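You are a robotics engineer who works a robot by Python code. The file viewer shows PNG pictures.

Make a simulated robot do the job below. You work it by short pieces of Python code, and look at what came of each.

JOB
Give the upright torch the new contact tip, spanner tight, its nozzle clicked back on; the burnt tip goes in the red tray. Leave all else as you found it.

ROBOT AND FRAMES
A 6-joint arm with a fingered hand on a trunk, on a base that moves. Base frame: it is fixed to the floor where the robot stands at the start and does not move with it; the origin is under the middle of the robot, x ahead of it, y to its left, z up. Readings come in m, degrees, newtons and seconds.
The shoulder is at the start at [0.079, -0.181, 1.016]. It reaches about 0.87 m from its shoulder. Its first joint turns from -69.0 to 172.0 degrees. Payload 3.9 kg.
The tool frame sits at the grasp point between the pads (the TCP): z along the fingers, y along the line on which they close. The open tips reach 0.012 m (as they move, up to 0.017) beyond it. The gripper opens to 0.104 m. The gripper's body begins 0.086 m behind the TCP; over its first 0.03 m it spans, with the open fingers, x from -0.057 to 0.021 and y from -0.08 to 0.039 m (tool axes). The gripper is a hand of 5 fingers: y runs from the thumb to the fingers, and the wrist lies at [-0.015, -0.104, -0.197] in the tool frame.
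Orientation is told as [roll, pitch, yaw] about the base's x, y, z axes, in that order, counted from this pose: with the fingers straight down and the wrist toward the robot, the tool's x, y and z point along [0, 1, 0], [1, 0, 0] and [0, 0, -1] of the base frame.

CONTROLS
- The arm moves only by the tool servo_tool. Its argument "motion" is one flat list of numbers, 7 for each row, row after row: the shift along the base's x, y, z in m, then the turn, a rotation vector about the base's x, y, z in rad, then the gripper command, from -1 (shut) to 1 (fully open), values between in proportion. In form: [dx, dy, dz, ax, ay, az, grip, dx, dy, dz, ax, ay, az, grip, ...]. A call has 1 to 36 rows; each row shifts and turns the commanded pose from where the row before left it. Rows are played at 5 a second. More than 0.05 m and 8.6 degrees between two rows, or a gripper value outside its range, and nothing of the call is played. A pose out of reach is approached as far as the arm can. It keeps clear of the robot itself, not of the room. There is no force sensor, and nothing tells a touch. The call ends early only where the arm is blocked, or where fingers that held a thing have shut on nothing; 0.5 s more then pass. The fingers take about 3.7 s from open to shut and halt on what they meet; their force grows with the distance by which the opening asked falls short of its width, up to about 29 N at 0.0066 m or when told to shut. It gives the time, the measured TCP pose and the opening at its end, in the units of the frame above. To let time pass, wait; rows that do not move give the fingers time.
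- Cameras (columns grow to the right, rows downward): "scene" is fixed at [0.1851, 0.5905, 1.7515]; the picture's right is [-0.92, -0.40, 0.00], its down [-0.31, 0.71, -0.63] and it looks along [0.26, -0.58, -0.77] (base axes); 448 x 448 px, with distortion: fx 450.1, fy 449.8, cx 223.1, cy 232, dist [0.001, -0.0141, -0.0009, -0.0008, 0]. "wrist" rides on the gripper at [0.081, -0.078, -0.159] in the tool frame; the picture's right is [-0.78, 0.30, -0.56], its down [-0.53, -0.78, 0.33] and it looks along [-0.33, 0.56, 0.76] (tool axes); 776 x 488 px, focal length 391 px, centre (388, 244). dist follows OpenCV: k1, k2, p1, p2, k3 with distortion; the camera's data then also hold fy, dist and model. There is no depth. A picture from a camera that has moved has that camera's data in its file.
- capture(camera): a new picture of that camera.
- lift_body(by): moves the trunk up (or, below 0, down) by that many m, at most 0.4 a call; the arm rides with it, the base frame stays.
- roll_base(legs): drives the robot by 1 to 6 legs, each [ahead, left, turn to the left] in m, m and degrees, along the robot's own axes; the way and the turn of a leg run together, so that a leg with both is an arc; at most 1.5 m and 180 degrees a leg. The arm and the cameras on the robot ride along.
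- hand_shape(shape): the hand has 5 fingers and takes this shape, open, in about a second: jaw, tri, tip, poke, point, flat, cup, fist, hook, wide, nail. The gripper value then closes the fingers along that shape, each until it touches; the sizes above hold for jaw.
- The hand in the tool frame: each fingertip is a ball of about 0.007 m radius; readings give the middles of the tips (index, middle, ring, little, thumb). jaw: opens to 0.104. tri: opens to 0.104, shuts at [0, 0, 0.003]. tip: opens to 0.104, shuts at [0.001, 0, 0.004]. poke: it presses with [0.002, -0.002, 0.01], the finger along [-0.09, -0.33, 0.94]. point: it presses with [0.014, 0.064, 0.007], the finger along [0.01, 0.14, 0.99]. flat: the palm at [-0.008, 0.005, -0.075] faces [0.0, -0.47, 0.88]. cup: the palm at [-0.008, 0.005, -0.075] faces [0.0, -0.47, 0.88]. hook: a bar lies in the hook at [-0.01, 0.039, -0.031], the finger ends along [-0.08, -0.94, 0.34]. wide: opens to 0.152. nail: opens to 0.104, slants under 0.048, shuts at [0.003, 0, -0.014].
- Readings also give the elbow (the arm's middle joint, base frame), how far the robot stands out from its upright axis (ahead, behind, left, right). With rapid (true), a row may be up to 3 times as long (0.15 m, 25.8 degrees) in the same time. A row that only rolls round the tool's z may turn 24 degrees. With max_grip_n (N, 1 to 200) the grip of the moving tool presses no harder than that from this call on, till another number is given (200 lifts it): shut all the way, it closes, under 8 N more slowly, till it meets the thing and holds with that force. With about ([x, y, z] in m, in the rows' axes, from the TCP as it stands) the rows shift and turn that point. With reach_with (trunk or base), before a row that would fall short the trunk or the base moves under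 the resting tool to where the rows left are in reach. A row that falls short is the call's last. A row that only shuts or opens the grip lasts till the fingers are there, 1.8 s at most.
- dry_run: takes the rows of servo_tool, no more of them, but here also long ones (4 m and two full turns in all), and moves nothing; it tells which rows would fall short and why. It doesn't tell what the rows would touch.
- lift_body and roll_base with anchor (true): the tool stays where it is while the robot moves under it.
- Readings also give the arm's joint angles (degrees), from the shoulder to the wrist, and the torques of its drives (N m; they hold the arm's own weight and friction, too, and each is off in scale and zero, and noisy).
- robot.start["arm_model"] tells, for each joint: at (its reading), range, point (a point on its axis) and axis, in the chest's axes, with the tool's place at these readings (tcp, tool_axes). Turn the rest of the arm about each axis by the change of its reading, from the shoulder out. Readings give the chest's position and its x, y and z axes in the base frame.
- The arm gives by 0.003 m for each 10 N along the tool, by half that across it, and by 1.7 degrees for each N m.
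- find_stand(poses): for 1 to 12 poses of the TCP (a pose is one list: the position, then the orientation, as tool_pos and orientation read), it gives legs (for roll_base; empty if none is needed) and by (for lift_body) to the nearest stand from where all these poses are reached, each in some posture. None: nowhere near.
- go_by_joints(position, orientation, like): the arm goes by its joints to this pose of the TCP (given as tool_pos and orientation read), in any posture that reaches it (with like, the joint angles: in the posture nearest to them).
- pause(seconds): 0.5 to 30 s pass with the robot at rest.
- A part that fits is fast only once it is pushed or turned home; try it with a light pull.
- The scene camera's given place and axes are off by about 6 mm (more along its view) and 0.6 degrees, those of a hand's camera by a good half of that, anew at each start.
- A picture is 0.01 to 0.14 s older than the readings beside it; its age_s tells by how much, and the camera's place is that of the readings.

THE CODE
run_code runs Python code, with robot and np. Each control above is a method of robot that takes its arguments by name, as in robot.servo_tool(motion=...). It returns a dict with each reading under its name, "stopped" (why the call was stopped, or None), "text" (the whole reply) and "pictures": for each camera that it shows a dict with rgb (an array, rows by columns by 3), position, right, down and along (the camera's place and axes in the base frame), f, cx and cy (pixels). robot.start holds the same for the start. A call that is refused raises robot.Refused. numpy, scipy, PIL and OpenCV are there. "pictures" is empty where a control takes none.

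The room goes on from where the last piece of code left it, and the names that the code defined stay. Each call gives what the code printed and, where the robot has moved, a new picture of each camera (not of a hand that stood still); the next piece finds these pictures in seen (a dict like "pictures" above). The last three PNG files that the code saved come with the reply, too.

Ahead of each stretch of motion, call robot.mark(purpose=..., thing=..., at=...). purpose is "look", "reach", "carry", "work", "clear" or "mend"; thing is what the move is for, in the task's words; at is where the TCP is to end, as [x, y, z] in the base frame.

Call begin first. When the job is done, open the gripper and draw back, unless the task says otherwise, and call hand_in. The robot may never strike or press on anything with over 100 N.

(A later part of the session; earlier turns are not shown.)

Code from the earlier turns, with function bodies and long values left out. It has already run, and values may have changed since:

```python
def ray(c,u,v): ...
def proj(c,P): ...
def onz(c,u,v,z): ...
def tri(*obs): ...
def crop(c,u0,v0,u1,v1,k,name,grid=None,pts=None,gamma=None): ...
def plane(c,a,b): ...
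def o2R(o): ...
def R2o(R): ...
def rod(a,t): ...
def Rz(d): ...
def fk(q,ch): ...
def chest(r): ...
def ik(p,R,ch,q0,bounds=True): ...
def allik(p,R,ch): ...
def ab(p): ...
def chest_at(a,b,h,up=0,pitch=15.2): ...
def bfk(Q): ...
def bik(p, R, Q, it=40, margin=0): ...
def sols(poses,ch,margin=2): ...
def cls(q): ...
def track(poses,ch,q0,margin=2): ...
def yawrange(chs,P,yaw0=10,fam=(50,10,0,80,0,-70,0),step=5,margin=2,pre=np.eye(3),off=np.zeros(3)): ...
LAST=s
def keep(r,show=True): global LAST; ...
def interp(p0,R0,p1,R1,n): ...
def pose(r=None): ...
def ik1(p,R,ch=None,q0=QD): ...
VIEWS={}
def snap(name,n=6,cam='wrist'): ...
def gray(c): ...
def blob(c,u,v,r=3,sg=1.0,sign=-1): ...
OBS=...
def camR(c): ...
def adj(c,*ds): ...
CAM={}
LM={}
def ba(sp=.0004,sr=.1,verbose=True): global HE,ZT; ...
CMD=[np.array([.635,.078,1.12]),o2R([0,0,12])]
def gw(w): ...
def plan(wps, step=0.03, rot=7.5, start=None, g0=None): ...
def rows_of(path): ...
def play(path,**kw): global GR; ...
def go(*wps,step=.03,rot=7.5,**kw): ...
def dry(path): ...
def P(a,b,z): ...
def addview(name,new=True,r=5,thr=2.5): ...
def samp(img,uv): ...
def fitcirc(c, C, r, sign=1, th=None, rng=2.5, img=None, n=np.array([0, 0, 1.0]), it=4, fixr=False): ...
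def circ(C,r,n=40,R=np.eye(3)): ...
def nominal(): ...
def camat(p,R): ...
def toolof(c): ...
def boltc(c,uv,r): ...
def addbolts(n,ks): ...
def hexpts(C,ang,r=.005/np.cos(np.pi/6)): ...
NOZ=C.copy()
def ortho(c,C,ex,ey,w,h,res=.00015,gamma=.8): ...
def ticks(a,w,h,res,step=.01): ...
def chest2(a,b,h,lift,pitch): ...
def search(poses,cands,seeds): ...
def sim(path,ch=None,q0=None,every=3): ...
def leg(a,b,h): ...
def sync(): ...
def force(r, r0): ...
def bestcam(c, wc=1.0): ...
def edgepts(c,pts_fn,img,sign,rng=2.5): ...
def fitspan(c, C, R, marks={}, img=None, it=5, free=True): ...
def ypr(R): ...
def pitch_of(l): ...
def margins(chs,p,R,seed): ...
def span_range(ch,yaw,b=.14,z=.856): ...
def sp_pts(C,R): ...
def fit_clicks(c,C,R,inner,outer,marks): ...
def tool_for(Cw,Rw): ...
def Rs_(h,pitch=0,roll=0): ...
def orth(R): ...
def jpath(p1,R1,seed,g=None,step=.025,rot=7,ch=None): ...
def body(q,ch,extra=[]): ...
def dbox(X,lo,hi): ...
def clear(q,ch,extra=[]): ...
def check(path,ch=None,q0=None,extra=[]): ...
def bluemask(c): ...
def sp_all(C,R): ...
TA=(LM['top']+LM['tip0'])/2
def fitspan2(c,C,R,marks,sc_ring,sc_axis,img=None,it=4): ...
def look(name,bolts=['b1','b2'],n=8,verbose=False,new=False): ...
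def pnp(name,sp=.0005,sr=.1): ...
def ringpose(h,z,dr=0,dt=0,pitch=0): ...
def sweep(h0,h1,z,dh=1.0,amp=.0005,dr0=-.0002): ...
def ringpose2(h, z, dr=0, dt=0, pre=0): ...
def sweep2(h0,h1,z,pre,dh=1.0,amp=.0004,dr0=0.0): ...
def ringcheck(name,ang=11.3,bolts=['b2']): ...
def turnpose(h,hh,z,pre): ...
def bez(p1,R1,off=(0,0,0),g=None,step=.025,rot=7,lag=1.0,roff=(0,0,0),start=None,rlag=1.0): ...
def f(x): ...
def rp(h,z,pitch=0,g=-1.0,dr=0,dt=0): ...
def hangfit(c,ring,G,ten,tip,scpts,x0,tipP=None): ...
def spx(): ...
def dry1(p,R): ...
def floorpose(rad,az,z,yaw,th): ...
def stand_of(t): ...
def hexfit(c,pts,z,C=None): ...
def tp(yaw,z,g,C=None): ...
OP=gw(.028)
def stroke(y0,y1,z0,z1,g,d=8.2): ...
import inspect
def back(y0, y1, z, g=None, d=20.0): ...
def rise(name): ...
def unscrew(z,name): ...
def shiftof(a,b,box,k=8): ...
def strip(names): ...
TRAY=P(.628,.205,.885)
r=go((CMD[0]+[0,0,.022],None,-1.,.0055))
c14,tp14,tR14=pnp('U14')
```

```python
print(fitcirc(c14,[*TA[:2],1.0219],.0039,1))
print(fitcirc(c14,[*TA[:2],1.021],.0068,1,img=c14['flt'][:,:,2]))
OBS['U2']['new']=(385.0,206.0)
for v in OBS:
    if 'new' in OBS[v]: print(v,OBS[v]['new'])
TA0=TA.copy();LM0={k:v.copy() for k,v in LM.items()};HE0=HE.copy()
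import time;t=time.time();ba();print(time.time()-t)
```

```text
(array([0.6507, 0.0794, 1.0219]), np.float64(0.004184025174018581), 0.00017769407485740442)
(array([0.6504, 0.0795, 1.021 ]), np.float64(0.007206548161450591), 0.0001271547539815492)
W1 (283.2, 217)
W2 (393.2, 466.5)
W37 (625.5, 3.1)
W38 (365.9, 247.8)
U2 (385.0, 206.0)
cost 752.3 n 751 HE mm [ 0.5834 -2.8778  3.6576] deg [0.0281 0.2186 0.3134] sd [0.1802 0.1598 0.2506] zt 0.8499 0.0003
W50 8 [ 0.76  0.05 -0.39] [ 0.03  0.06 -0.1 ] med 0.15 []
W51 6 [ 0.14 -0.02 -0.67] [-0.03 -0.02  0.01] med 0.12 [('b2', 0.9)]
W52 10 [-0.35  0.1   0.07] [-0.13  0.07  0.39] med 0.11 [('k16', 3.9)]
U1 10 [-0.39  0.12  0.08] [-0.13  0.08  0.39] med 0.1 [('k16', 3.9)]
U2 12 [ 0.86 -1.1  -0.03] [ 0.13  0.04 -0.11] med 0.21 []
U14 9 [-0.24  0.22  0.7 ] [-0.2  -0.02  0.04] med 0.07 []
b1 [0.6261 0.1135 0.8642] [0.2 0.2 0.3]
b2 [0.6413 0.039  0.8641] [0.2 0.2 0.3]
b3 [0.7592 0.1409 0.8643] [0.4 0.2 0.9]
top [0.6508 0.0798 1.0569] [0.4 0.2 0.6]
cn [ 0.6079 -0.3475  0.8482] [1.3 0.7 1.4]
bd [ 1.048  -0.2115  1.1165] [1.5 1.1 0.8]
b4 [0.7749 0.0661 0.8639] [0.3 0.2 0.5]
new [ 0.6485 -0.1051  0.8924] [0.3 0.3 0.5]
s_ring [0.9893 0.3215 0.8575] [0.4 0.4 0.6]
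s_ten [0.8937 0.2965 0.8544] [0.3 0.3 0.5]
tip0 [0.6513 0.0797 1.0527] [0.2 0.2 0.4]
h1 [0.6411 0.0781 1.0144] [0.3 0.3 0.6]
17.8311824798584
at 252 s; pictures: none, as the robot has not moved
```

```python
c14=CAM['U14']
print(fitcirc(c14,[*TA[:2],1.0219],.0039,1));print(fitcirc(c14,[*TA[:2],1.021],.0068,1,img=c14['flt'][:,:,2]))
print(fitcirc(CAM['U2'],[*TA[:2],1.021],.0068,1,img=CAM['U2']['flt'][:,:,2],th=np.arange(60,220,6)))
print('noz',fitcirc(CAM['U2'],[.6908,-.026,.926],.008,1,rng=4,it=6))
print(TA)
```

```text
(array([0.6512, 0.08  , 1.0219]), np.float64(0.00419339671135362), 0.00017638876732095743)
(array([0.651 , 0.0801, 1.021 ]), np.float64(0.007223123150500089), 0.00012456085430074187)
(array([0.6527, 0.078 , 1.021 ]), np.float64(0.009968204714864036), 0.0004939920040660119)
noz (array([ 0.692 , -0.0252,  0.926 ]), np.float64(0.007799156315574233), 5.449429748003166e-05)
[0.65   0.0794 1.055 ]
at 252 s; pictures: none, as the robot has not moved
```

```python
TA=np.array([.6511,.0799,1.055]);NOZ=np.array([.692,-.0252,*NOZ[2:]]) if len(NOZ)>2 else np.array([.692,-.0252])
p,R=toolof(c14);print(p,R2o(R))
CMD[0]=np.array([.6508,.0777,1.0600])
NEW=LM['new'].copy()
for yaw in (100,85,70,55):
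    p1=P(.625,.2,.873)
    pa=bez(p1,o2R([0,0,yaw]),off=(0,.028,.045),step=.022)
    print(yaw);q=check(pa)
    for y2 in (100,70,40):
        pn=tp(y2,.915,OP,NEW)
        pb=bez(pn[0],pn[1],off=(-.03,0,.19),step=.04,start=pa[-1][:2])+plan([(tp(y2,.8715,OP,NEW)[0],None,OP,.01)],start=pn[:2])
        print('  ',y2,end=' ');check(pb,q0=q)
```

```text
[0.6511 0.0773 1.0598] [ 0.2057  0.0021 99.4935]
100
rows 18 ik 0.0 margin [109.  23.  49. 106.   4.  96.] {'torch': -0.003, 'block': 0.126, 'noz': 0.168, 'tray': -0.015, 'table': 0.011, 'wall': 0.321, 'board': 0.223}
   100 rows 28 ik 0.3237 margin [102.  25.   1.  87.   1.  46.] {'torch': 0.034, 'block': 0.097, 'noz': 0.036, 'tray': 0.019, 'table': 0.031, 'wall': 0.162, 'board': 0.221}
   70 rows 28 ik 0.1072 margin [94. 25.  1. 85.  7. 67.] {'torch': 0.031, 'block': 0.087, 'noz': 0.005, 'tray': 0.019, 'table': 0.024, 'wall': 0.129, 'board': 0.173}
   40 rows 28 ik 0.0001 margin [ 79.  24.  40.  92.  10. 102.] {'torch': 0.03, 'block': 0.117, 'noz': 0.026, 'tray': 0.019, 'table': 0.013, 'wall': 0.164, 'board': 0.17}
85
rows 18 ik 0.0 margin [102.  22.  58. 106.   5.  98.] {'torch': -0.003, 'block': 0.126, 'noz': 0.168, 'tray': -0.015, 'table': 0.011, 'wall': 0.321, 'board': 0.222}
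   100 rows 28 ik 0.3143 margin [99. 24.  1. 87.  6. 46.] {'torch': 0.035, 'block': 0.098, 'noz': 0.037, 'tray': 0.019, 'table': 0.03, 'wall': 0.16, 'board': 0.223}
   70 rows 28 ik 0.0816 margin [92. 24.  1. 85. 11. 67.] {'torch': 0.031, 'block': 0.092, 'noz': 0.006, 'tray': 0.019, 'table': 0.024, 'wall': 0.129, 'board': 0.172}
   40 rows 28 ik 0.0002 margin [ 78.  23.  37.  93.  13. 116.] {'torch': 0.03, 'block': 0.117, 'noz': 0.026, 'tray': 0.019, 'table': 0.013, 'wall': 0.164, 'board': 0.17}
70
rows 18 ik 0.0 margin [ 97.  20.  59. 106.   5.  99.] {'torch': -0.003, 'block': 0.126, 'noz': 0.168, 'tray': -0.015, 'table': 0.011, 'wall': 0.321, 'board': 0.222}
   100 rows 28 ik 0.3143 margin [96. 22.  1. 86.  9. 46.] {'torch': 0.034, 'block': 0.098, 'noz': 0.037, 'tray': 0.019, 'table': 0.03, 'wall': 0.16, 'board': 0.223}
   70 rows 28 ik 0.1301 margin [90. 21.  1. 86. 13. 67.] {'torch': 0.03, 'block': 0.086, 'noz': 0.005, 'tray': 0.019, 'table': 0.025, 'wall': 0.129, 'board': 0.173}
   40 rows 28 ik 0.0002 margin [ 78.  21.  34.  95.  15. 128.] {'torch': 0.03, 'block': 0.117, 'noz': 0.026, 'tray': 0.019, 'table': 0.013, 'wall': 0.164, 'board': 0.17}
55
rows 18 ik 0.0 margin [ 93.  17.  59. 106.   5. 100.] {'torch': -0.003, 'block': 0.126, 'noz': 0.168, 'tray': -0.015, 'table': 0.011, 'wall': 0.321, 'board': 0.221}
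   100 rows 28 ik 0.3214 margin [93. 19.  4. 86. 10. 47.] {'torch': 0.033, 'block': 0.098, 'noz': 0.038, 'tray': 0.019, 'table': 0.03, 'wall': 0.16, 'board': 0.223}
   70 rows 28 ik 0.1787 margin [88. 18.  4. 86. 15. 72.] {'torch': 0.03, 'block': 0.098, 'noz': 0.017, 'tray': 0.019, 'table': 0.018, 'wall': 0.129, 'board': 0.179}
   40 rows 28 ik 0.0002 margin [ 77.  18.  32.  96.  15. 128.] {'torch': 0.031, 'block': 0.118, 'noz': 0.026, 'tray': 0.019, 'table': 0.013, 'wall': 0.164, 'board': 0.17}
at 252 s; pictures: none, as the robot has not moved
```

```python
p1=P(.621,.196,.873)
robot.mark(purpose='carry',thing='burnt contact tip',at=[float(x) for x in p1])
pa=bez(p1+[0,0,.012],o2R([0,0,68]),off=(0,.03,.045),step=.03)
pa+=plan([(p1,None,-1.,.007)],start=pa[-1][:2])
check(pa);dry(pa)
r=play(pa)
c=snap('U15',6);crop(c,290,230,490,400,5,'a.png',grid=10,gamma=.7)
s=snap('US2',4,'scene');crop(s,50,280,170,400,7,'b.png',grid=20)
```

```text
rows 15 ik 0.0001 margin [ 95.  19.  61. 106.   5. 101.] {'torch': 0.004, 'block': 0.128, 'noz': 0.174, 'tray': -0.015, 'table': 0.011, 'wall': 0.329, 'board': 0.223}
every row is in reach
fingertips at the last pose, as now bent (base frame): [[0.561, 0.332, 0.871], [0.576, 0.321, 0.871], [0.587, 0.306, 0.941], [0.598, 0.301, 0.945], [0.563, 0.314, 0.872]]
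stopped: None | t 255.7 pos [0.5659, 0.3192, 0.8757] ori [0.1, 0.1, 67.5] w 0.0011 q [29.2, -3.6, 0.0, 73.8, 21.6, -75.4, -43.0]
   off cmd mm [-0.8 -1.6  2.7] deg [-0.05  0.13 -0.5 ]
at 256 s; pictures: scene, wrist, a.png, b.png
```

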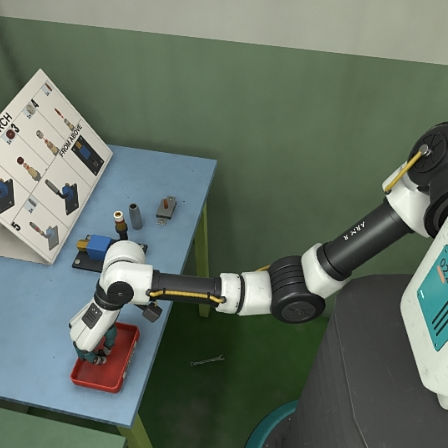

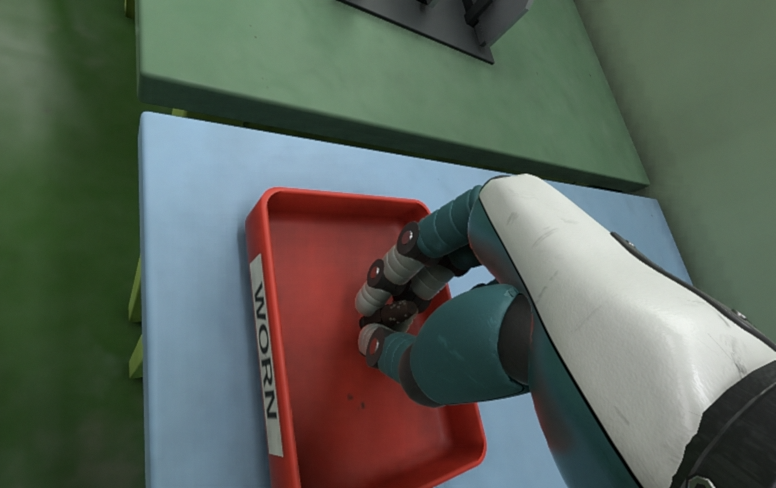

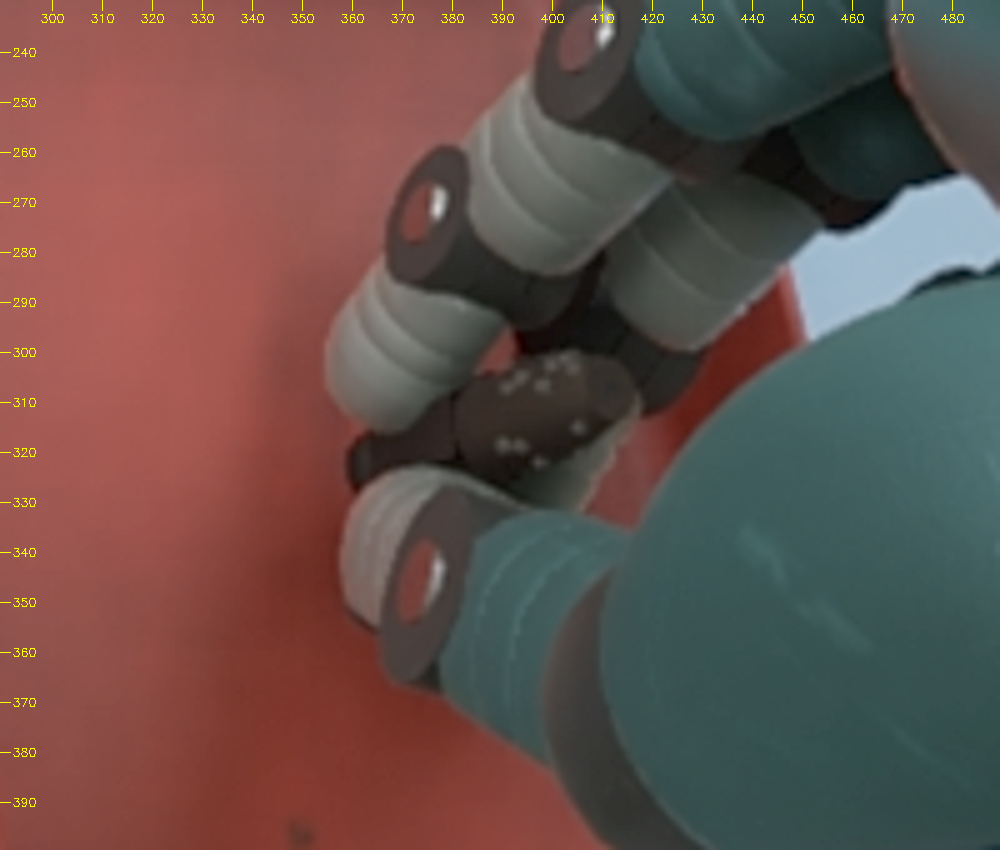

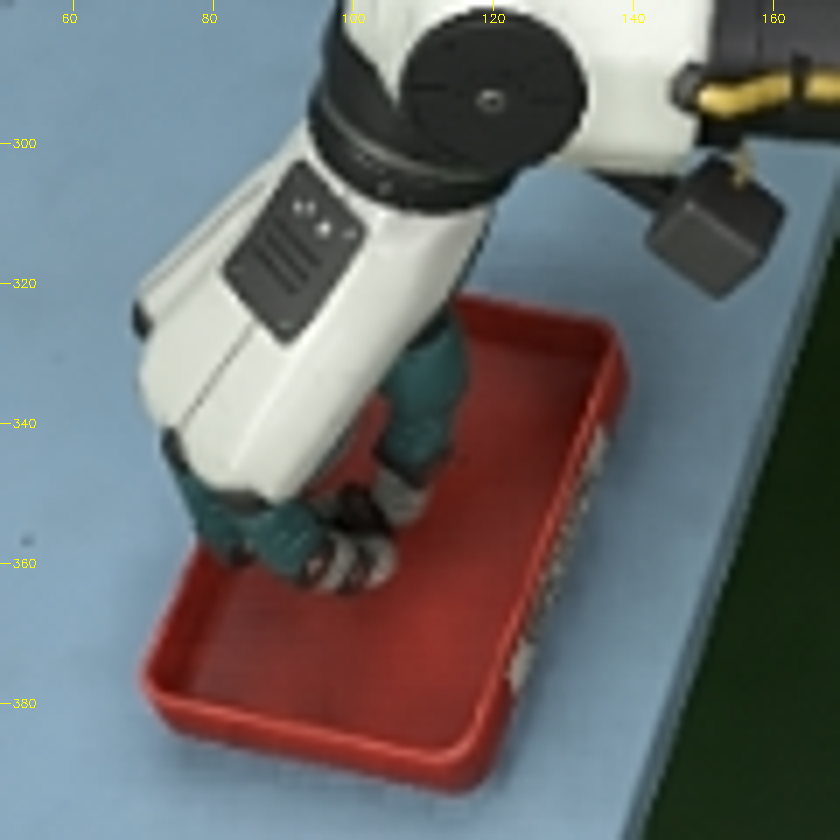

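```python
CMD[0]=CMD[0]+np.array([-.0005,-.001,.003])
r=play([(CMD[0]-[0,0,.004],CMD[1],-1.),(CMD[0]-[0,0,.004],CMD[1],gw(.034))])
pn=tp(35,.915,OP,NEW)
robot.mark(purpose='reach',thing='new contact tip',at=[float(x) for x in tp(35,.8715,OP,NEW)[0]])
pa=plan([(CMD[0]+[0,0,.035],None,gw(.034),.018)])
pa+=bez(pn[0],pn[1],off=(-.03,0,.16),step=.042,start=pa[-1][:2],g=OP)
check(pa);dry(pa)
r=play(pa)
c=snap('N1',8);crop(c,310,290,420,370,9,'a.png',grid=10,gamma=.8)
s=snap('US3',4,'scene');crop(s,50,280,170,400,7,'b.png',grid=20)
```

```text
stopped: None | t 257.4 pos [0.5649, 0.3196, 0.8693] ori [0.1, 0.1, 67.5] w 0.0347 q [29.0, -3.6, 0.0, 73.1, 21.6, -74.6, -43.3]
   off cmd mm [-1.3 -0.2 -2.7] deg [-0.05  0.13 -0.5 ]
rows 20 ik 0.0002 margin [ 76.  20.  33.  99.  16. 129.] {'torch': 0.021, 'block': 0.116, 'noz': 0.038, 'tray': 0.002, 'table': 0.028, 'wall': 0.172, 'board': 0.191}
every row is in reach
fingertips at the last pose, as now bent (base frame): [[0.66, -0.086, 0.914], [0.671, -0.1, 0.913], [0.655, -0.131, 0.973], [0.66, -0.141, 0.98], [0.625, -0.121, 0.914]]
stopped: None | t 261.9 pos [0.6463, -0.1069, 0.9152] ori [0.1, 0.1, 34.7] w 0.0298 q [14.5, 49.8, 0.0, 73.6, 63.7, -59.8, -27.1]
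   off cmd mm [-0.  -0.3 -3.3] deg [ 0.02  0.14 -0.3 ]
at 262 s; pictures: scene, wrist, a.png, b.png
```

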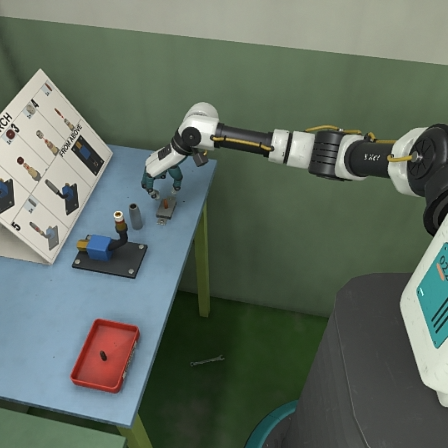

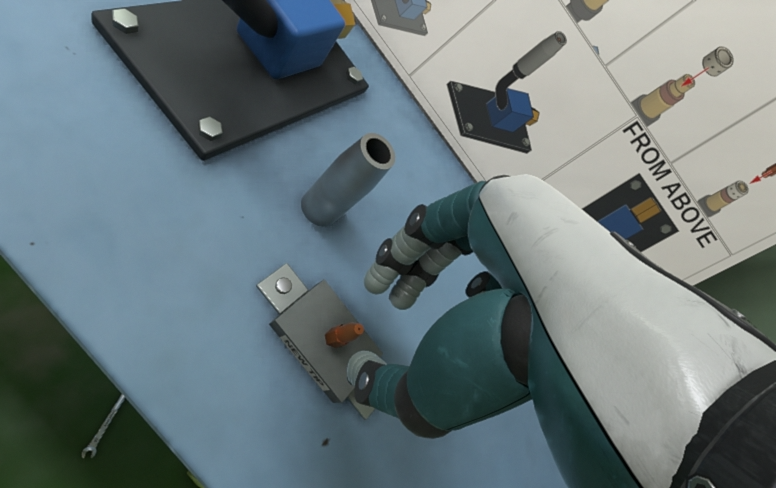

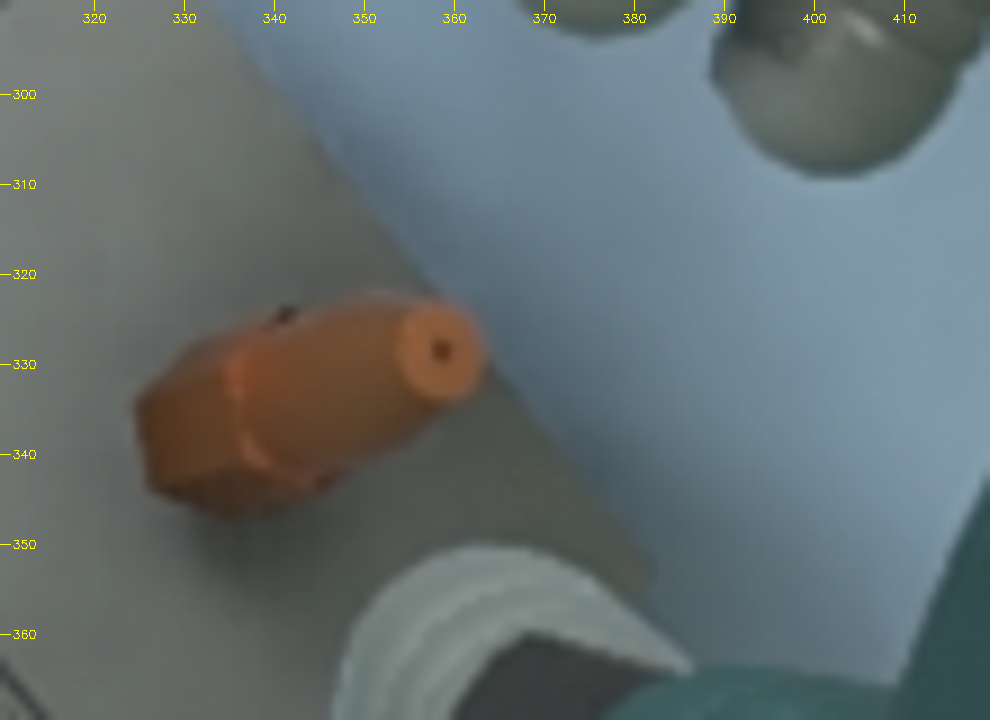

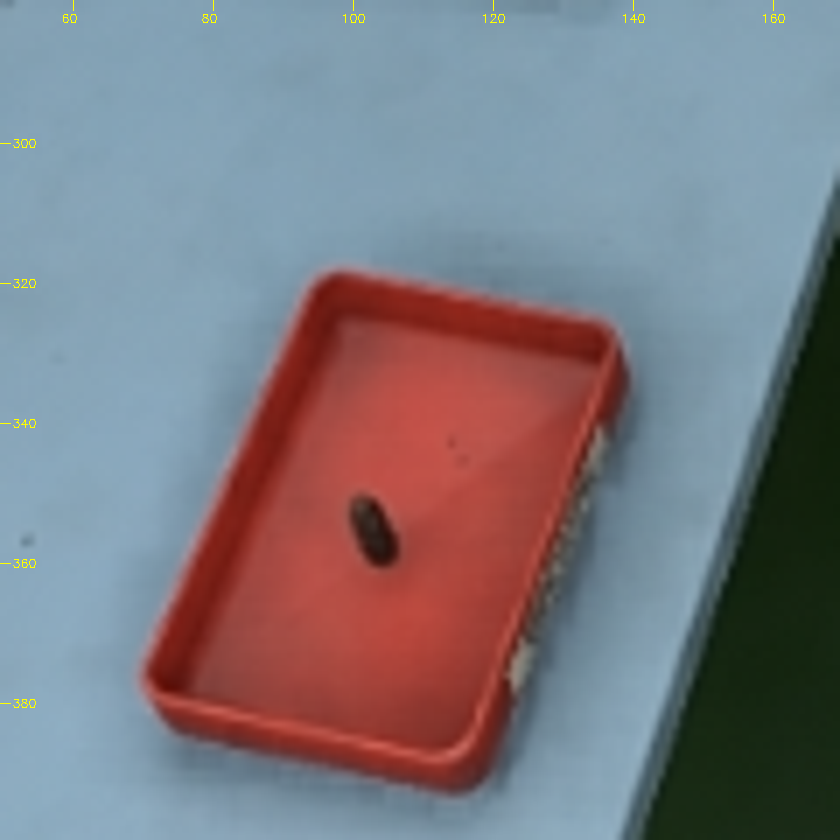

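```python
CMD[0]=CMD[0]+np.array([0,0,-.003])
addview('N1');addbolts('N1',['b1','b2','b4']);OBS['N1']['new']=(358.7,328.5);cN,tpN,tRN=pnp('N1')
print(tpN,R2o(tRN),onz(cN,358.7,328.5,NEW[2]),NEW)
print(tri((cN,358.7,328.5),(CAM['U2'],385,206)))
print(hexfit(cN,[(324.4,334.8),(326.2,344),(334.3,347.2)],NEW[2]-.0312,NEW))
print(hexfit(cN,[(334.3,330.5),(336.6,340.3),(344.5,343.8)],NEW[2]-.0173,NEW))
print('noz',fitcirc(cN,[.692,-.0252,.926],.008,1,rng=4,it=6))
print(onz(cN,89,452,.003))
# hex angle in the hand during the good strokes
print(hexfit(CAM['U2'],[(374.6,311.5),(376.5,322.5)],1.0362,TA))
```

```text
N1 b1 no
N1 b4 no
N1 6 res 0.69 tool-cmd [-0.1  0.6  1. ]
[ 0.6463 -0.106   0.9165] [ 0.4018  0.0585 34.7231] [ 0.6487 -0.1051  0.8924] [ 0.6485 -0.1051  0.8924]
(array([ 0.6484, -0.1049,  0.8926]), [0.0003, 0.0003])
(array([ 0.6487, -0.1051]), np.float64(11.3102308313152), np.float64(0.00015985085064065818))
(array([ 0.6483, -0.1049]), np.float64(10.73849873875082), np.float64(0.0002197333121645162))
noz (array([ 0.6921, -0.0254,  0.926 ]), np.float64(0.007838020315147291), 5.258423745734534e-05)
[ 0.4954 -0.1275  0.003 ]
(array([0.6506, 0.0798]), np.float64(12.776214825036533), np.float64(0.00012831829774666292))
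at 262 s; pictures: none, as the robot has not moved
```

```python
GC=np.array([0,.0028,.0035]);OFF=np.array([0,-.0003,0])
pg=tp(41.3,.8708,OP,NEW)
pa=plan([(pg[0],pg[1],OP,.011)])
check(pa);dry(pa)
r=play(pa+[(pg[0],pg[1],-1.)],max_grip_n=10)
print(r['fingertips'])
c=snap('N2',8);crop(c,320,270,440,370,8,'a.png',grid=10,gamma=.8)
```

```text
rows 4 ik 0.0 margin [ 82.  68.  58.  97.  54. 127.] {'torch': 0.135, 'block': 0.124, 'noz': 0.026, 'tray': 0.323, 'table': 0.012, 'wall': 0.162, 'board': 0.17}
every row is in reach
fingertips at the last pose, as now bent (base frame): [[0.656, -0.087, 0.872], [0.667, -0.1, 0.872], [0.657, -0.131, 0.931], [0.663, -0.141, 0.938], [0.629, -0.122, 0.874]]
stopped: None | t 264.8 pos [0.6467, -0.1072, 0.8762] ori [0.4, 0.1, 40.9] w 0.0005 q [19.9, 45.6, 0.0, 61.8, 66.6, -60.7, -43.1]
   off cmd mm [0.3 0.1 1.9] deg [ 0.24  0.34 -0.4 ]
[[0.0093, 0.005, 0.0052], [-0.0088, 0.0057, 0.0039], [-0.0251, -0.0068, -0.06], [-0.0359, -0.0081, -0.0658], [0.0005, -0.009, 0.0028]]
at 265 s; pictures: scene, wrist, a.png
```

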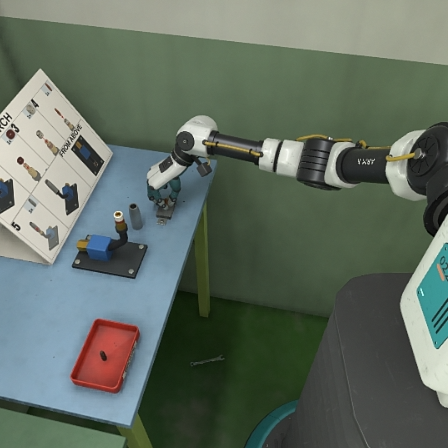

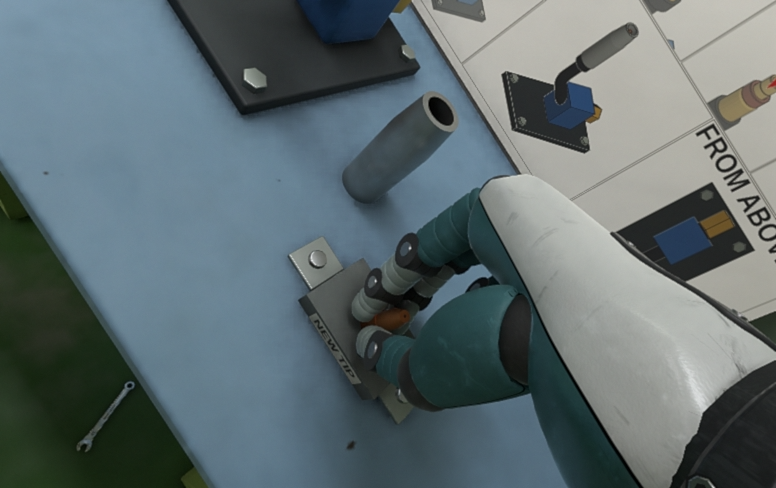

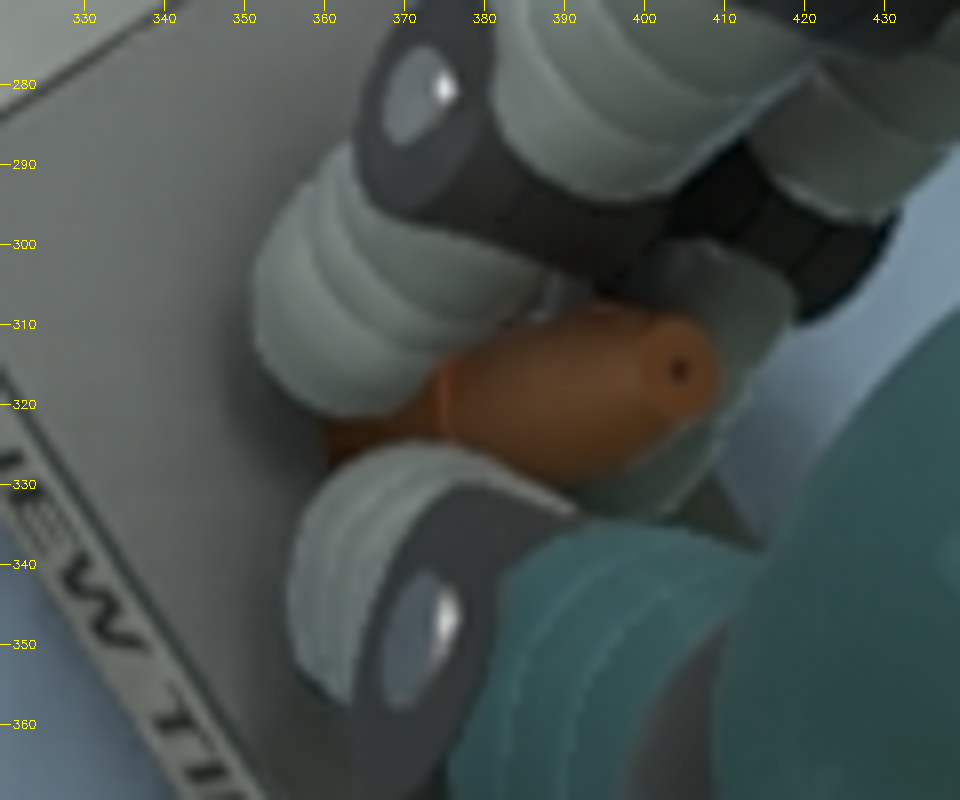

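```python
addview('N2');addbolts('N2',['b2','b4']);cN2,tpN2,tRN2=pnp('N2')
print(tpN2,R2o(tRN2),onz(cN2,404.4,315.7,NEW[2]))
pe=tp(100,1.056,-1.)
robot.mark(purpose='carry',thing='new contact tip',at=[float(x) for x in tp(100,1.037,-1.)[0]])
pa=plan([(CMD[0]+[0,0,.018],None,-1.,.006),(CMD[0]+[0,0,.036],None,-1.,.018)])
pa+=bez(pe[0],pe[1],off=(-.012,-.04,.075),step=.032,start=pa[-1][:2],g=-1.,rlag=1.25)
check(pa,extra=[([0,0,.018],.005)] if 0 else []);dry(pa)
print(np.array([p for p,_,_ in pa]).round(3))
```

```text
N2 b4 no
N2 2 res 0.2 tool-cmd [-0.8  0.1  1.8]
[ 0.6456 -0.1072  0.8761] [ 0.3321  0.1742 40.8138] [ 0.6481 -0.1073  0.8924]
rows 18 ik 0.0001 margin [84. 52. 53. 86.  4. 94.] {'torch': -0.011, 'block': 0.124, 'noz': 0.026, 'tray': 0.237, 'table': 0.018, 'wall': 0.162, 'board': 0.173}
every row is in reach
fingertips at the last pose, as now bent (base frame): [[0.641, 0.08, 1.056], [0.659, 0.084, 1.057], [0.677, 0.074, 1.121], [0.688, 0.075, 1.127], [0.653, 0.068, 1.058]]
[[ 0.646 -0.107  0.88 ]
 [ 0.646 -0.107  0.886]
 [ 0.646 -0.107  0.892]
 [ 0.646 -0.107  0.91 ]
 [ 0.644 -0.105  0.941]
 [ 0.641 -0.101  0.968]
 [ 0.639 -0.095  0.993]
 [ 0.638 -0.087  1.014]
 [ 0.637 -0.078  1.032]
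 [ 0.637 -0.068  1.048]
 [ 0.637 -0.055  1.06 ]
 [ 0.638 -0.041  1.069]
 [ 0.639 -0.026  1.075]
 [ 0.64  -0.008  1.078]
 [ 0.642  0.01   1.078]
 [ 0.645  0.031  1.075]
 [ 0.648  0.053  1.069]
 [ 0.652  0.077  1.06 ]]
at 265 s; pictures: scene, wrist
```

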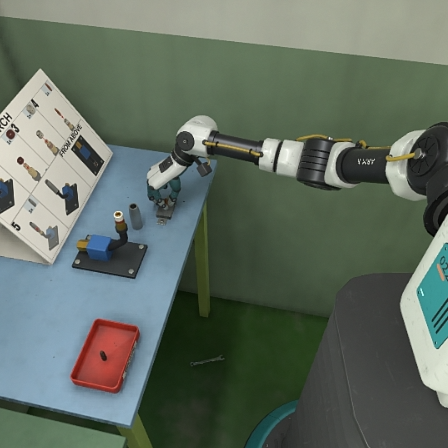

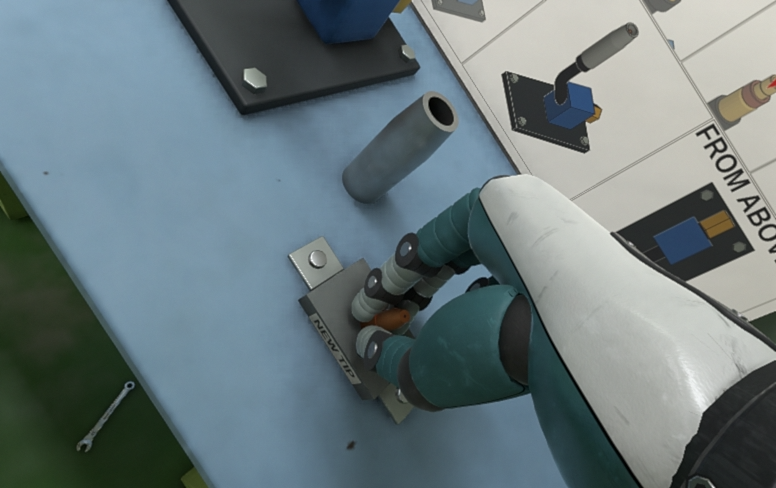

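```python
r=play(pa)
print(r['fingertips'])
cN3,tpN3,tRN3=look('N3',['b1','b2','b4']);print(tpN3,R2o(tRN3))
crop(cN3,315,280,425,360,9,'a.png',grid=10,gamma=.8)
print(fitcirc(cN3,[*TA[:2],1.0219],.0039,1))
```

```text
stopped: None | t 268.9 pos [0.6524, 0.0773, 1.0608] ori [0.5, 0.1, 99.9] w 0.001 q [56.1, 29.1, 0.0, 56.0, 57.5, -111.5, -77.0]
   off cmd mm [0.8 0.5 1.3] deg [-0.18  0.48 -0.1 ]
[[0.0087, 0.005, 0.0046], [-0.0088, 0.0057, 0.0039], [-0.0243, -0.0038, -0.066], [-0.0366, -0.005, -0.0708], [-0.0005, -0.0094, 0.0026]]
N3 11 res 0.42 tool-cmd [0.4 0.7 1. ]
[0.652  0.0776 1.0605] [ 0.447  -0.0516 99.866 ]
(array([0.6509, 0.0794, 1.0219]), np.float64(0.004201760633410484), 0.00015645385231902384)
at 269 s; pictures: scene, wrist, a.png
```

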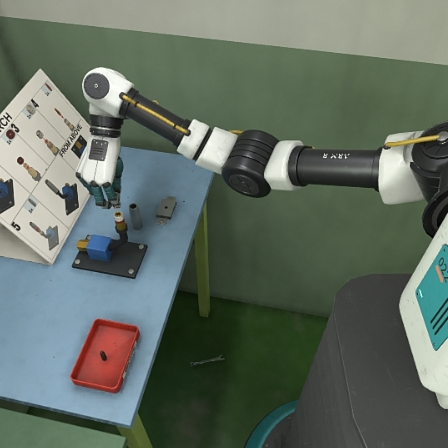

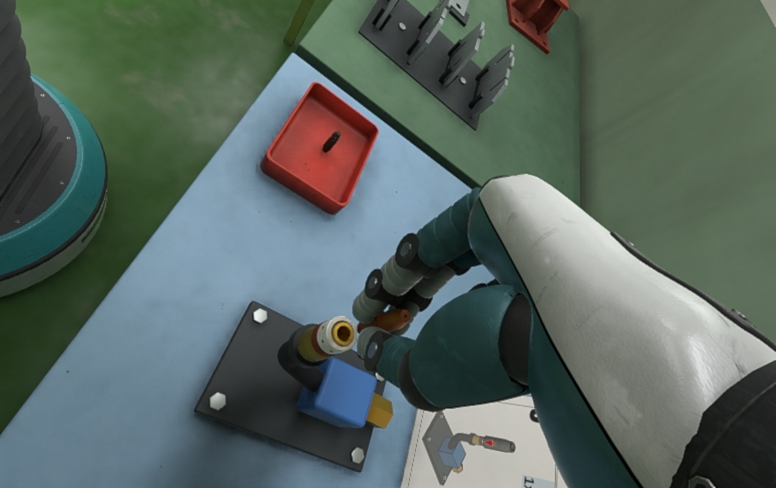

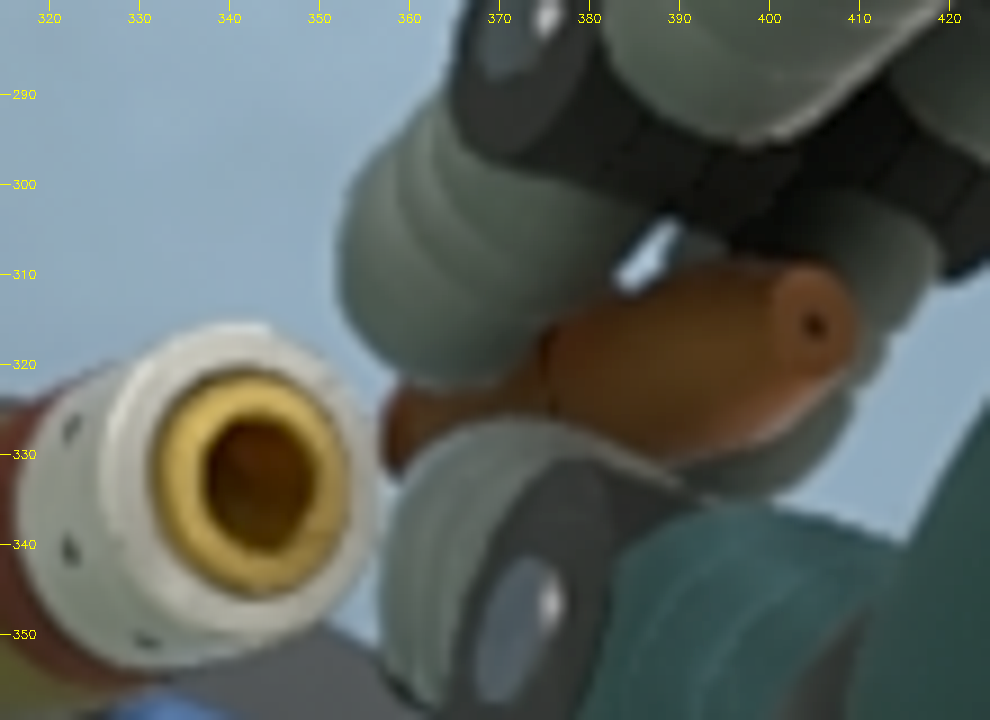

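```python
def intool(c,tpos,tR,u,v,z):
    o,d=ray(c,u,v);o=tR.T@(o-tpos);d=tR.T@d;return o+d*(z-o[2])/d[2]
print('top',intool(cN3,tpN3,tRN3,405,315.7,-.0163)*1e3)
print('top N2',intool(cN3,tpN3,tRN3,404.4,315.7,-.0163)*1e3, 'foot in N2',tRN2.T@(np.array([.6485,-.1051,.8612])-tpN2)*1e3)
def tipmodel(c,tpos,tR,top,foot,L=.007,ang=0):
    ax=(foot-top)/np.linalg.norm(foot-top);e1=np.cross([0,1,0],ax);e1/=np.linalg.norm(e1);e2=np.cross(ax,e1)
    pts=[]
    th=np.radians(np.arange(0,360,10))
    for s,r in ((0,.0028),(.009,.0046),(.0173,.0048),(.0312+L,.003)):
        pts+=list(top+ax*s+r*(np.outer(np.cos(th),e1)+np.outer(np.sin(th),e2)))
    for s in (.0173,.0312):
        V=[top+ax*s+.0057*(np.cos(t)*e1+np.sin(t)*e2) for t in np.radians(ang+np.arange(0,361,60))]
        for a,b in zip(V,V[1:]): pts+=[a+(b-a)*t for t in np.linspace(0,1,8)]
    return proj(c,np.array(pts)@tR.T+tpos)
top=intool(cN3,tpN3,tRN3,405,315.7,-.0163)
crop(cN3,345,300,415,345,14,'a.png',grid=5,gamma=.6)
crop(cN3,345,300,415,345,14,'b.png',grid=5,gamma=.6,pts=tipmodel(cN3,tpN3,tRN3,top,top+[0,0,.0312]))
F=np.array([[.009,.005],[-.0088,.0057],[0,-.0092]]);N=np.array([[.866,.5],[-.866,.5],[0,-1]])
print(np.linalg.solve(np.c_[N,np.ones(3)],(F*N).sum(1))*1e3)
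```

```text
top [ -1.937    1.9141 -16.3   ]
top N2 [ -1.6371   1.7546 -16.3   ] foot in N2 [-0.4131  3.6219 14.8971]
[-0.1021  0.7883  9.9883]
at 269 s; pictures: a.png, b.png
```

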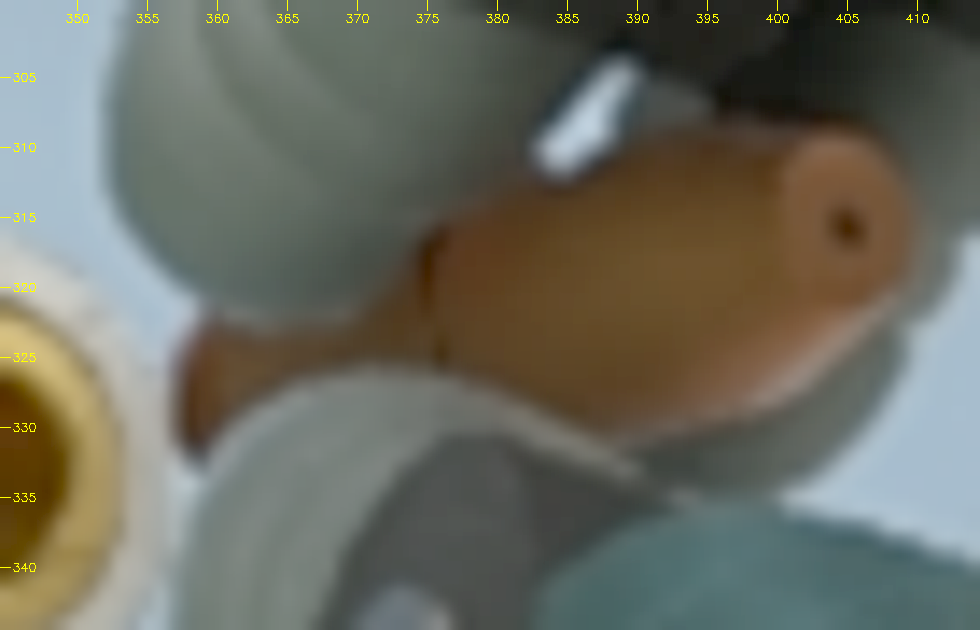

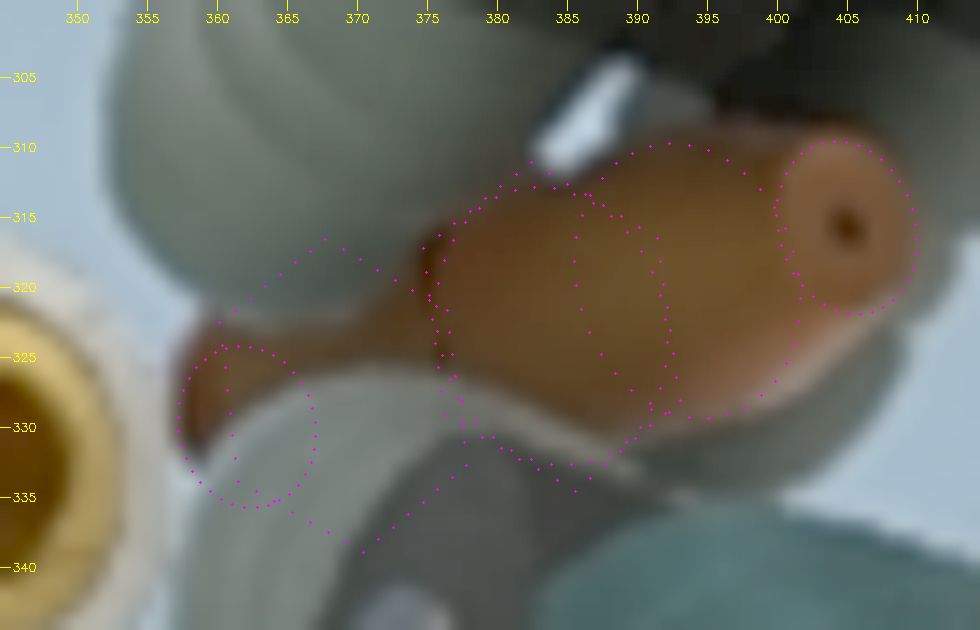

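```python
for n in ['U1','U3','U4','U5','U6','U7','U8','U9','U10','U11','U12']:
    if n not in OBS: addview(n);addbolts(n,['b1','b2'])
    import io,contextlib
    with contextlib.redirect_stdout(io.StringIO()): c,p,R=pnp(n)
    F=np.array(VIEWS[n]['read']['fingertips'])[[0,1,4],:2]
    s=np.linalg.solve(np.c_[N,np.ones(3)],(F*N).sum(1))*1e3
    t=R.T@(np.array([.6509,.0795,1.032])-p)*1e3
    print(n,t.round(1),s.round(1),(t[:2]-s[:2]).round(1))
```

```text
U1 [0.3 2.6 3.5] [ 0.5  2.  10.3] [-0.2  0.6]
U3 [1.3 3.4 2.8] [ 0.3  2.4 10.1] [0.9 1. ]
U4 [0.7 3.4 3.1] [ 0.5  2.3 10. ] [0.1 1.2]
U5 [1.6 2.6 3.1] [0.3 0.2 9.7] [1.3 2.4]
U6 [1.9 2.3 3.7] [2.  0.9 9.7] [-0.1  1.4]
U7 [1.3 2.6 3.8] [0.6 1.4 9.8] [0.6 1.3]
U8 [1.1 3.6 4.3] [0.8 3.3 9.8] [0.3 0.3]
U9 [1.5 3.9 5.6] [3.4 2.5 9.3] [-1.9  1.4]
U10 [1.1 2.8 5.7] [1.9 0.8 9.7] [-0.8  2. ]
U11 [1.8 2.8 5.6] [ 1.2  1.3 10.3] [0.6 1.5]
U12 [1.9 3.4 5.2] [ 0.7  2.  10.2] [1.2 1.4]
at 269 s; pictures: none, as the robot has not moved
```

```python
GC=np.array([-.001,.0022,.0035]);TA=np.array([.6509,.0795,1.055]);OFF=np.array([-.0004,-.0007,0])
r=go((tp(100,1.0405,-1.)[0],None,-1.,.005))
cN4,tpN4,tRN4=look('N4',['b1','b2','b4']);print(tpN4,R2o(tRN4))
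crop(cN4,340,300,415,350,13,'a.png',grid=5,gamma=.6)
print(tRN4.T@(np.array([.6509,.0795,1.0219])-tpN4)*1e3)
```

```text
stopped: None | t 270.1 pos [0.6502, 0.0765, 1.0443] ori [0.5, -0.2, 99.9] w 0.001 q [54.5, 29.0, 0.0, 55.8, 57.5, -110.0, -77.9]
   off cmd mm [0.3 0.  0.3] deg [ 0.11  0.53 -0.1 ]
N4 b4 no
N4 8 res 0.39 tool-cmd [0.4 0.4 1. ]
[0.6503 0.0768 1.045 ] [ 0.4045 -0.0246 99.7974]
[-1.1862  2.5407 23.0872]
at 270 s; pictures: scene, wrist, a.png
```

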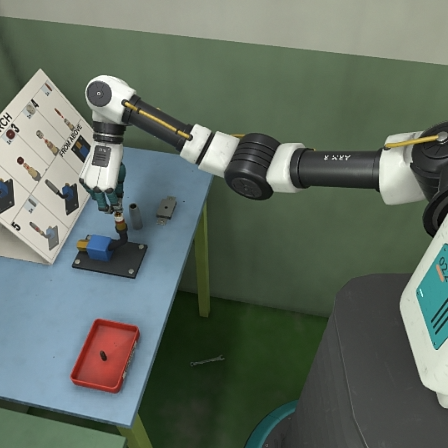

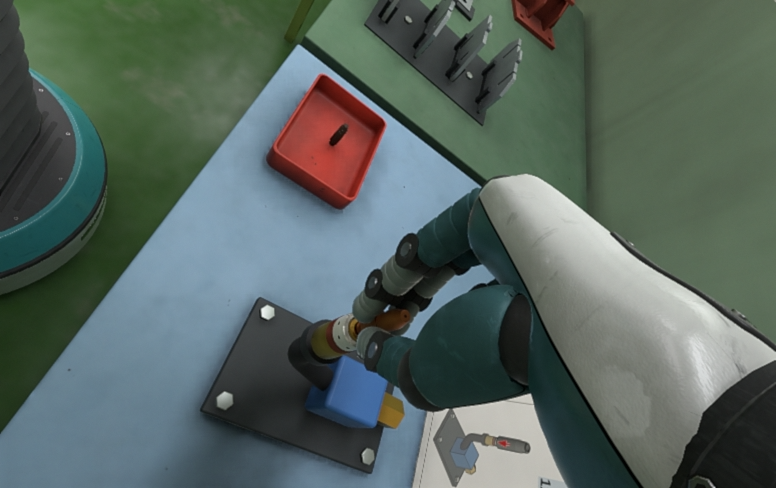

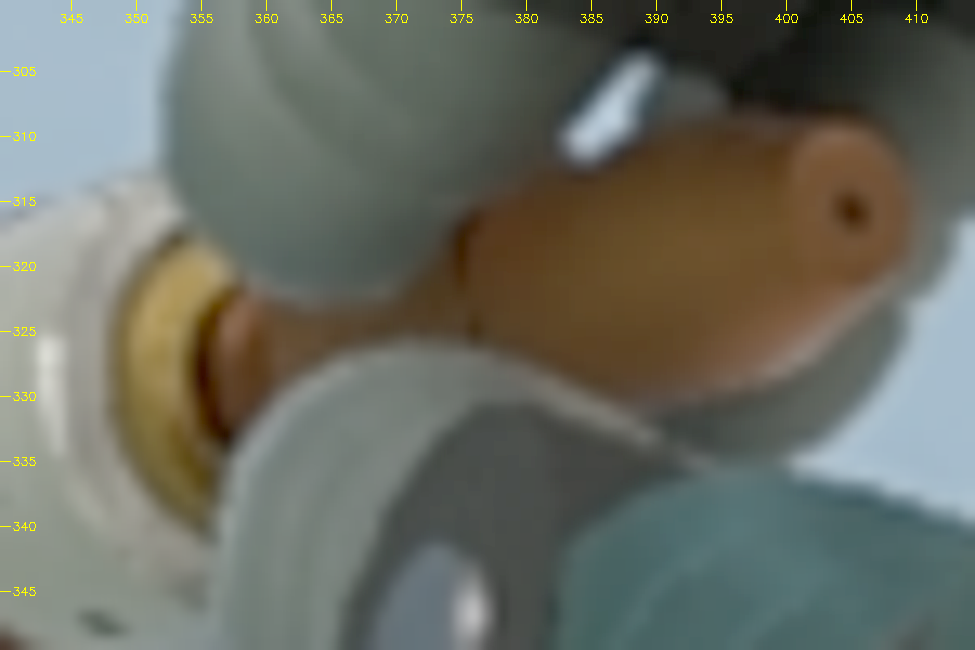

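```python
r0=LAST
r=go((tp(100,1.035,-1.)[0],None,-1.,.002))
print(force(r,r0),r['fingertips'])
cN5,tpN5,tRN5=look('N5',['b1','b2','b4']);print(tpN5,R2o(tRN5))
crop(cN5,340,300,415,350,13,'a.png',grid=5,gamma=.6)
print(onz(cN5,405,315.7,1.057))
```

```text
stopped: None | t 271.2 pos [0.6505, 0.0762, 1.0409] ori [0.2, -0.1, 99.7] w 0.0007 q [53.9, 29.0, 0.0, 55.9, 57.6, -109.4, -78.2]
   off cmd mm [ 0.6 -0.3  2.4] deg [ 0.06  0.21 -0.3 ]
[2.6 1.5 0.3] [[0.0093, 0.0042, 0.0039], [-0.0088, 0.0072, 0.005], [-0.0243, -0.0038, -0.066], [-0.0366, -0.005, -0.0708], [-0.0001, -0.0092, 0.0029]]
N5 b4 no
N5 9 res 0.33 tool-cmd [0.9 1.3 1.8]
[0.6508 0.0778 1.0403] [ 0.3304 -0.0356 99.7558]
[0.6523 0.0798 1.057 ]
at 271 s; pictures: scene, wrist, a.png
```

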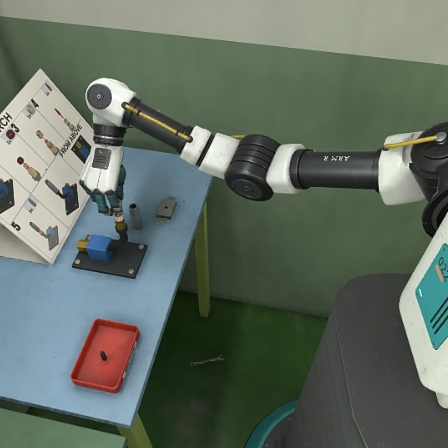

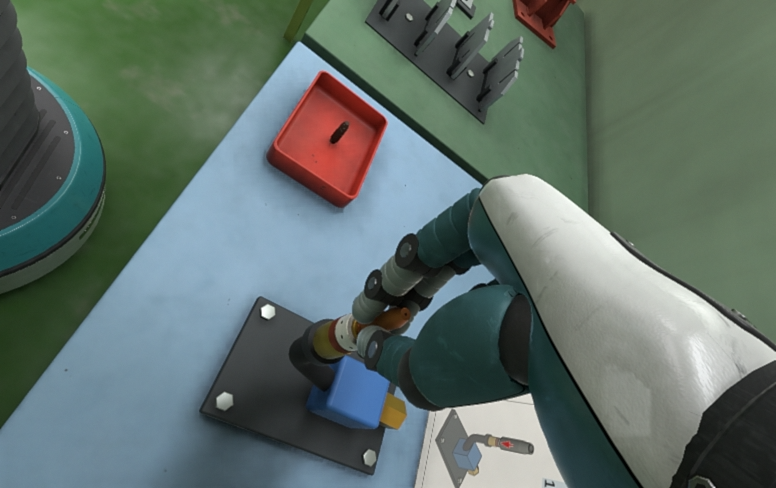

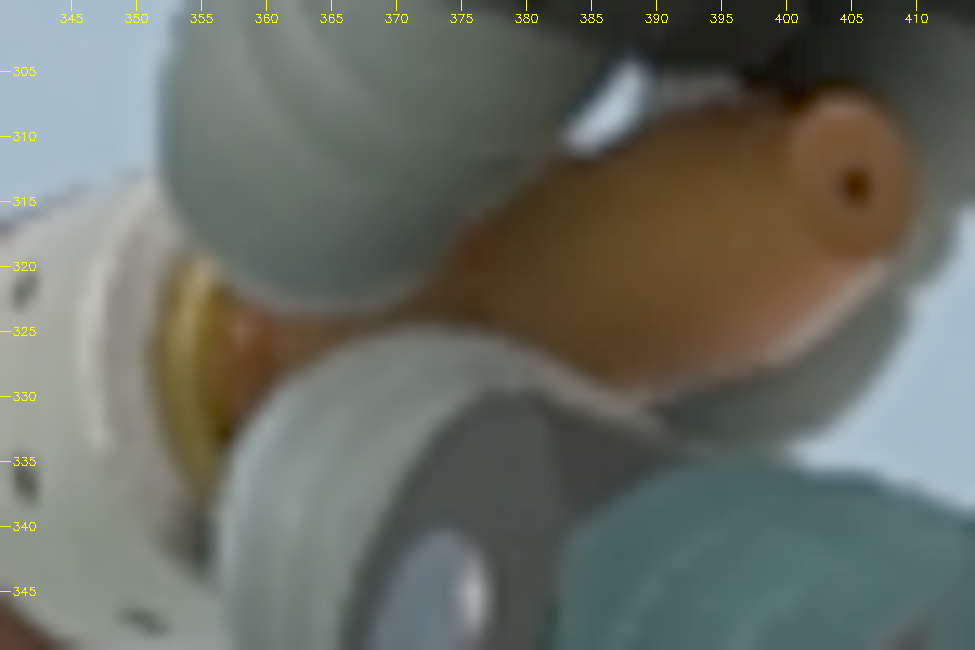

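```python
print(onz(cN5,405.3,313.8,1.057))
robot.mark(purpose='work',thing='new contact tip',at=[float(x) for x in tp(-80,1.0345,-1.)[0]])
pa=[]
n=22
for i in range(1,n+1):
    t=i/n;OFF=(1-t)*np.array([-.0002,-.0004,0])+t*np.array([-.0005,-.0003,0]);GC=np.array([-.001+.0005*t,.0022,.0035])
    pa.append(tp(100-180*t,1.035-.0004*t,-1.))
r=play(pa)
print(r['fingertips'],r['joint torques'])
cN6,tpN6,tRN6=look('N6',['b1','b3','b4']);print(tpN6,R2o(tRN6))
crop(cN6,340,295,415,345,13,'b.png',grid=5,gamma=.6)
strip(['U11','U12','N5','N6'])
```

```text
[0.652  0.0806 1.057 ]
stopped: None | t 276.1 pos [0.6516, 0.0803, 1.0407] ori [0.3, -0.2, -80.3] w 0.0 q [48.5, 4.9, 0.0, 59.2, -36.0, -110.7, 88.4]
   off cmd mm [ 1.1 -1.2  2.6] deg [-0.15 -0.33 -0.3 ]
[[0.0093, 0.0042, 0.0039], [-0.0097, 0.0062, 0.0037], [-0.0243, -0.0038, -0.066], [-0.0366, -0.005, -0.0708], [-0.0001, -0.0092, 0.0029]] [17.85, 0.57, -0.09, 6.02, -1.07, -0.66, -0.1]
N6 9 res 0.31 tool-cmd [1.1 0.4 2.1]
[0.6516 0.0818 1.0402] [  0.3393  -0.0712 -80.2723]
at 276 s; pictures: scene, wrist, b.png, a.png
```

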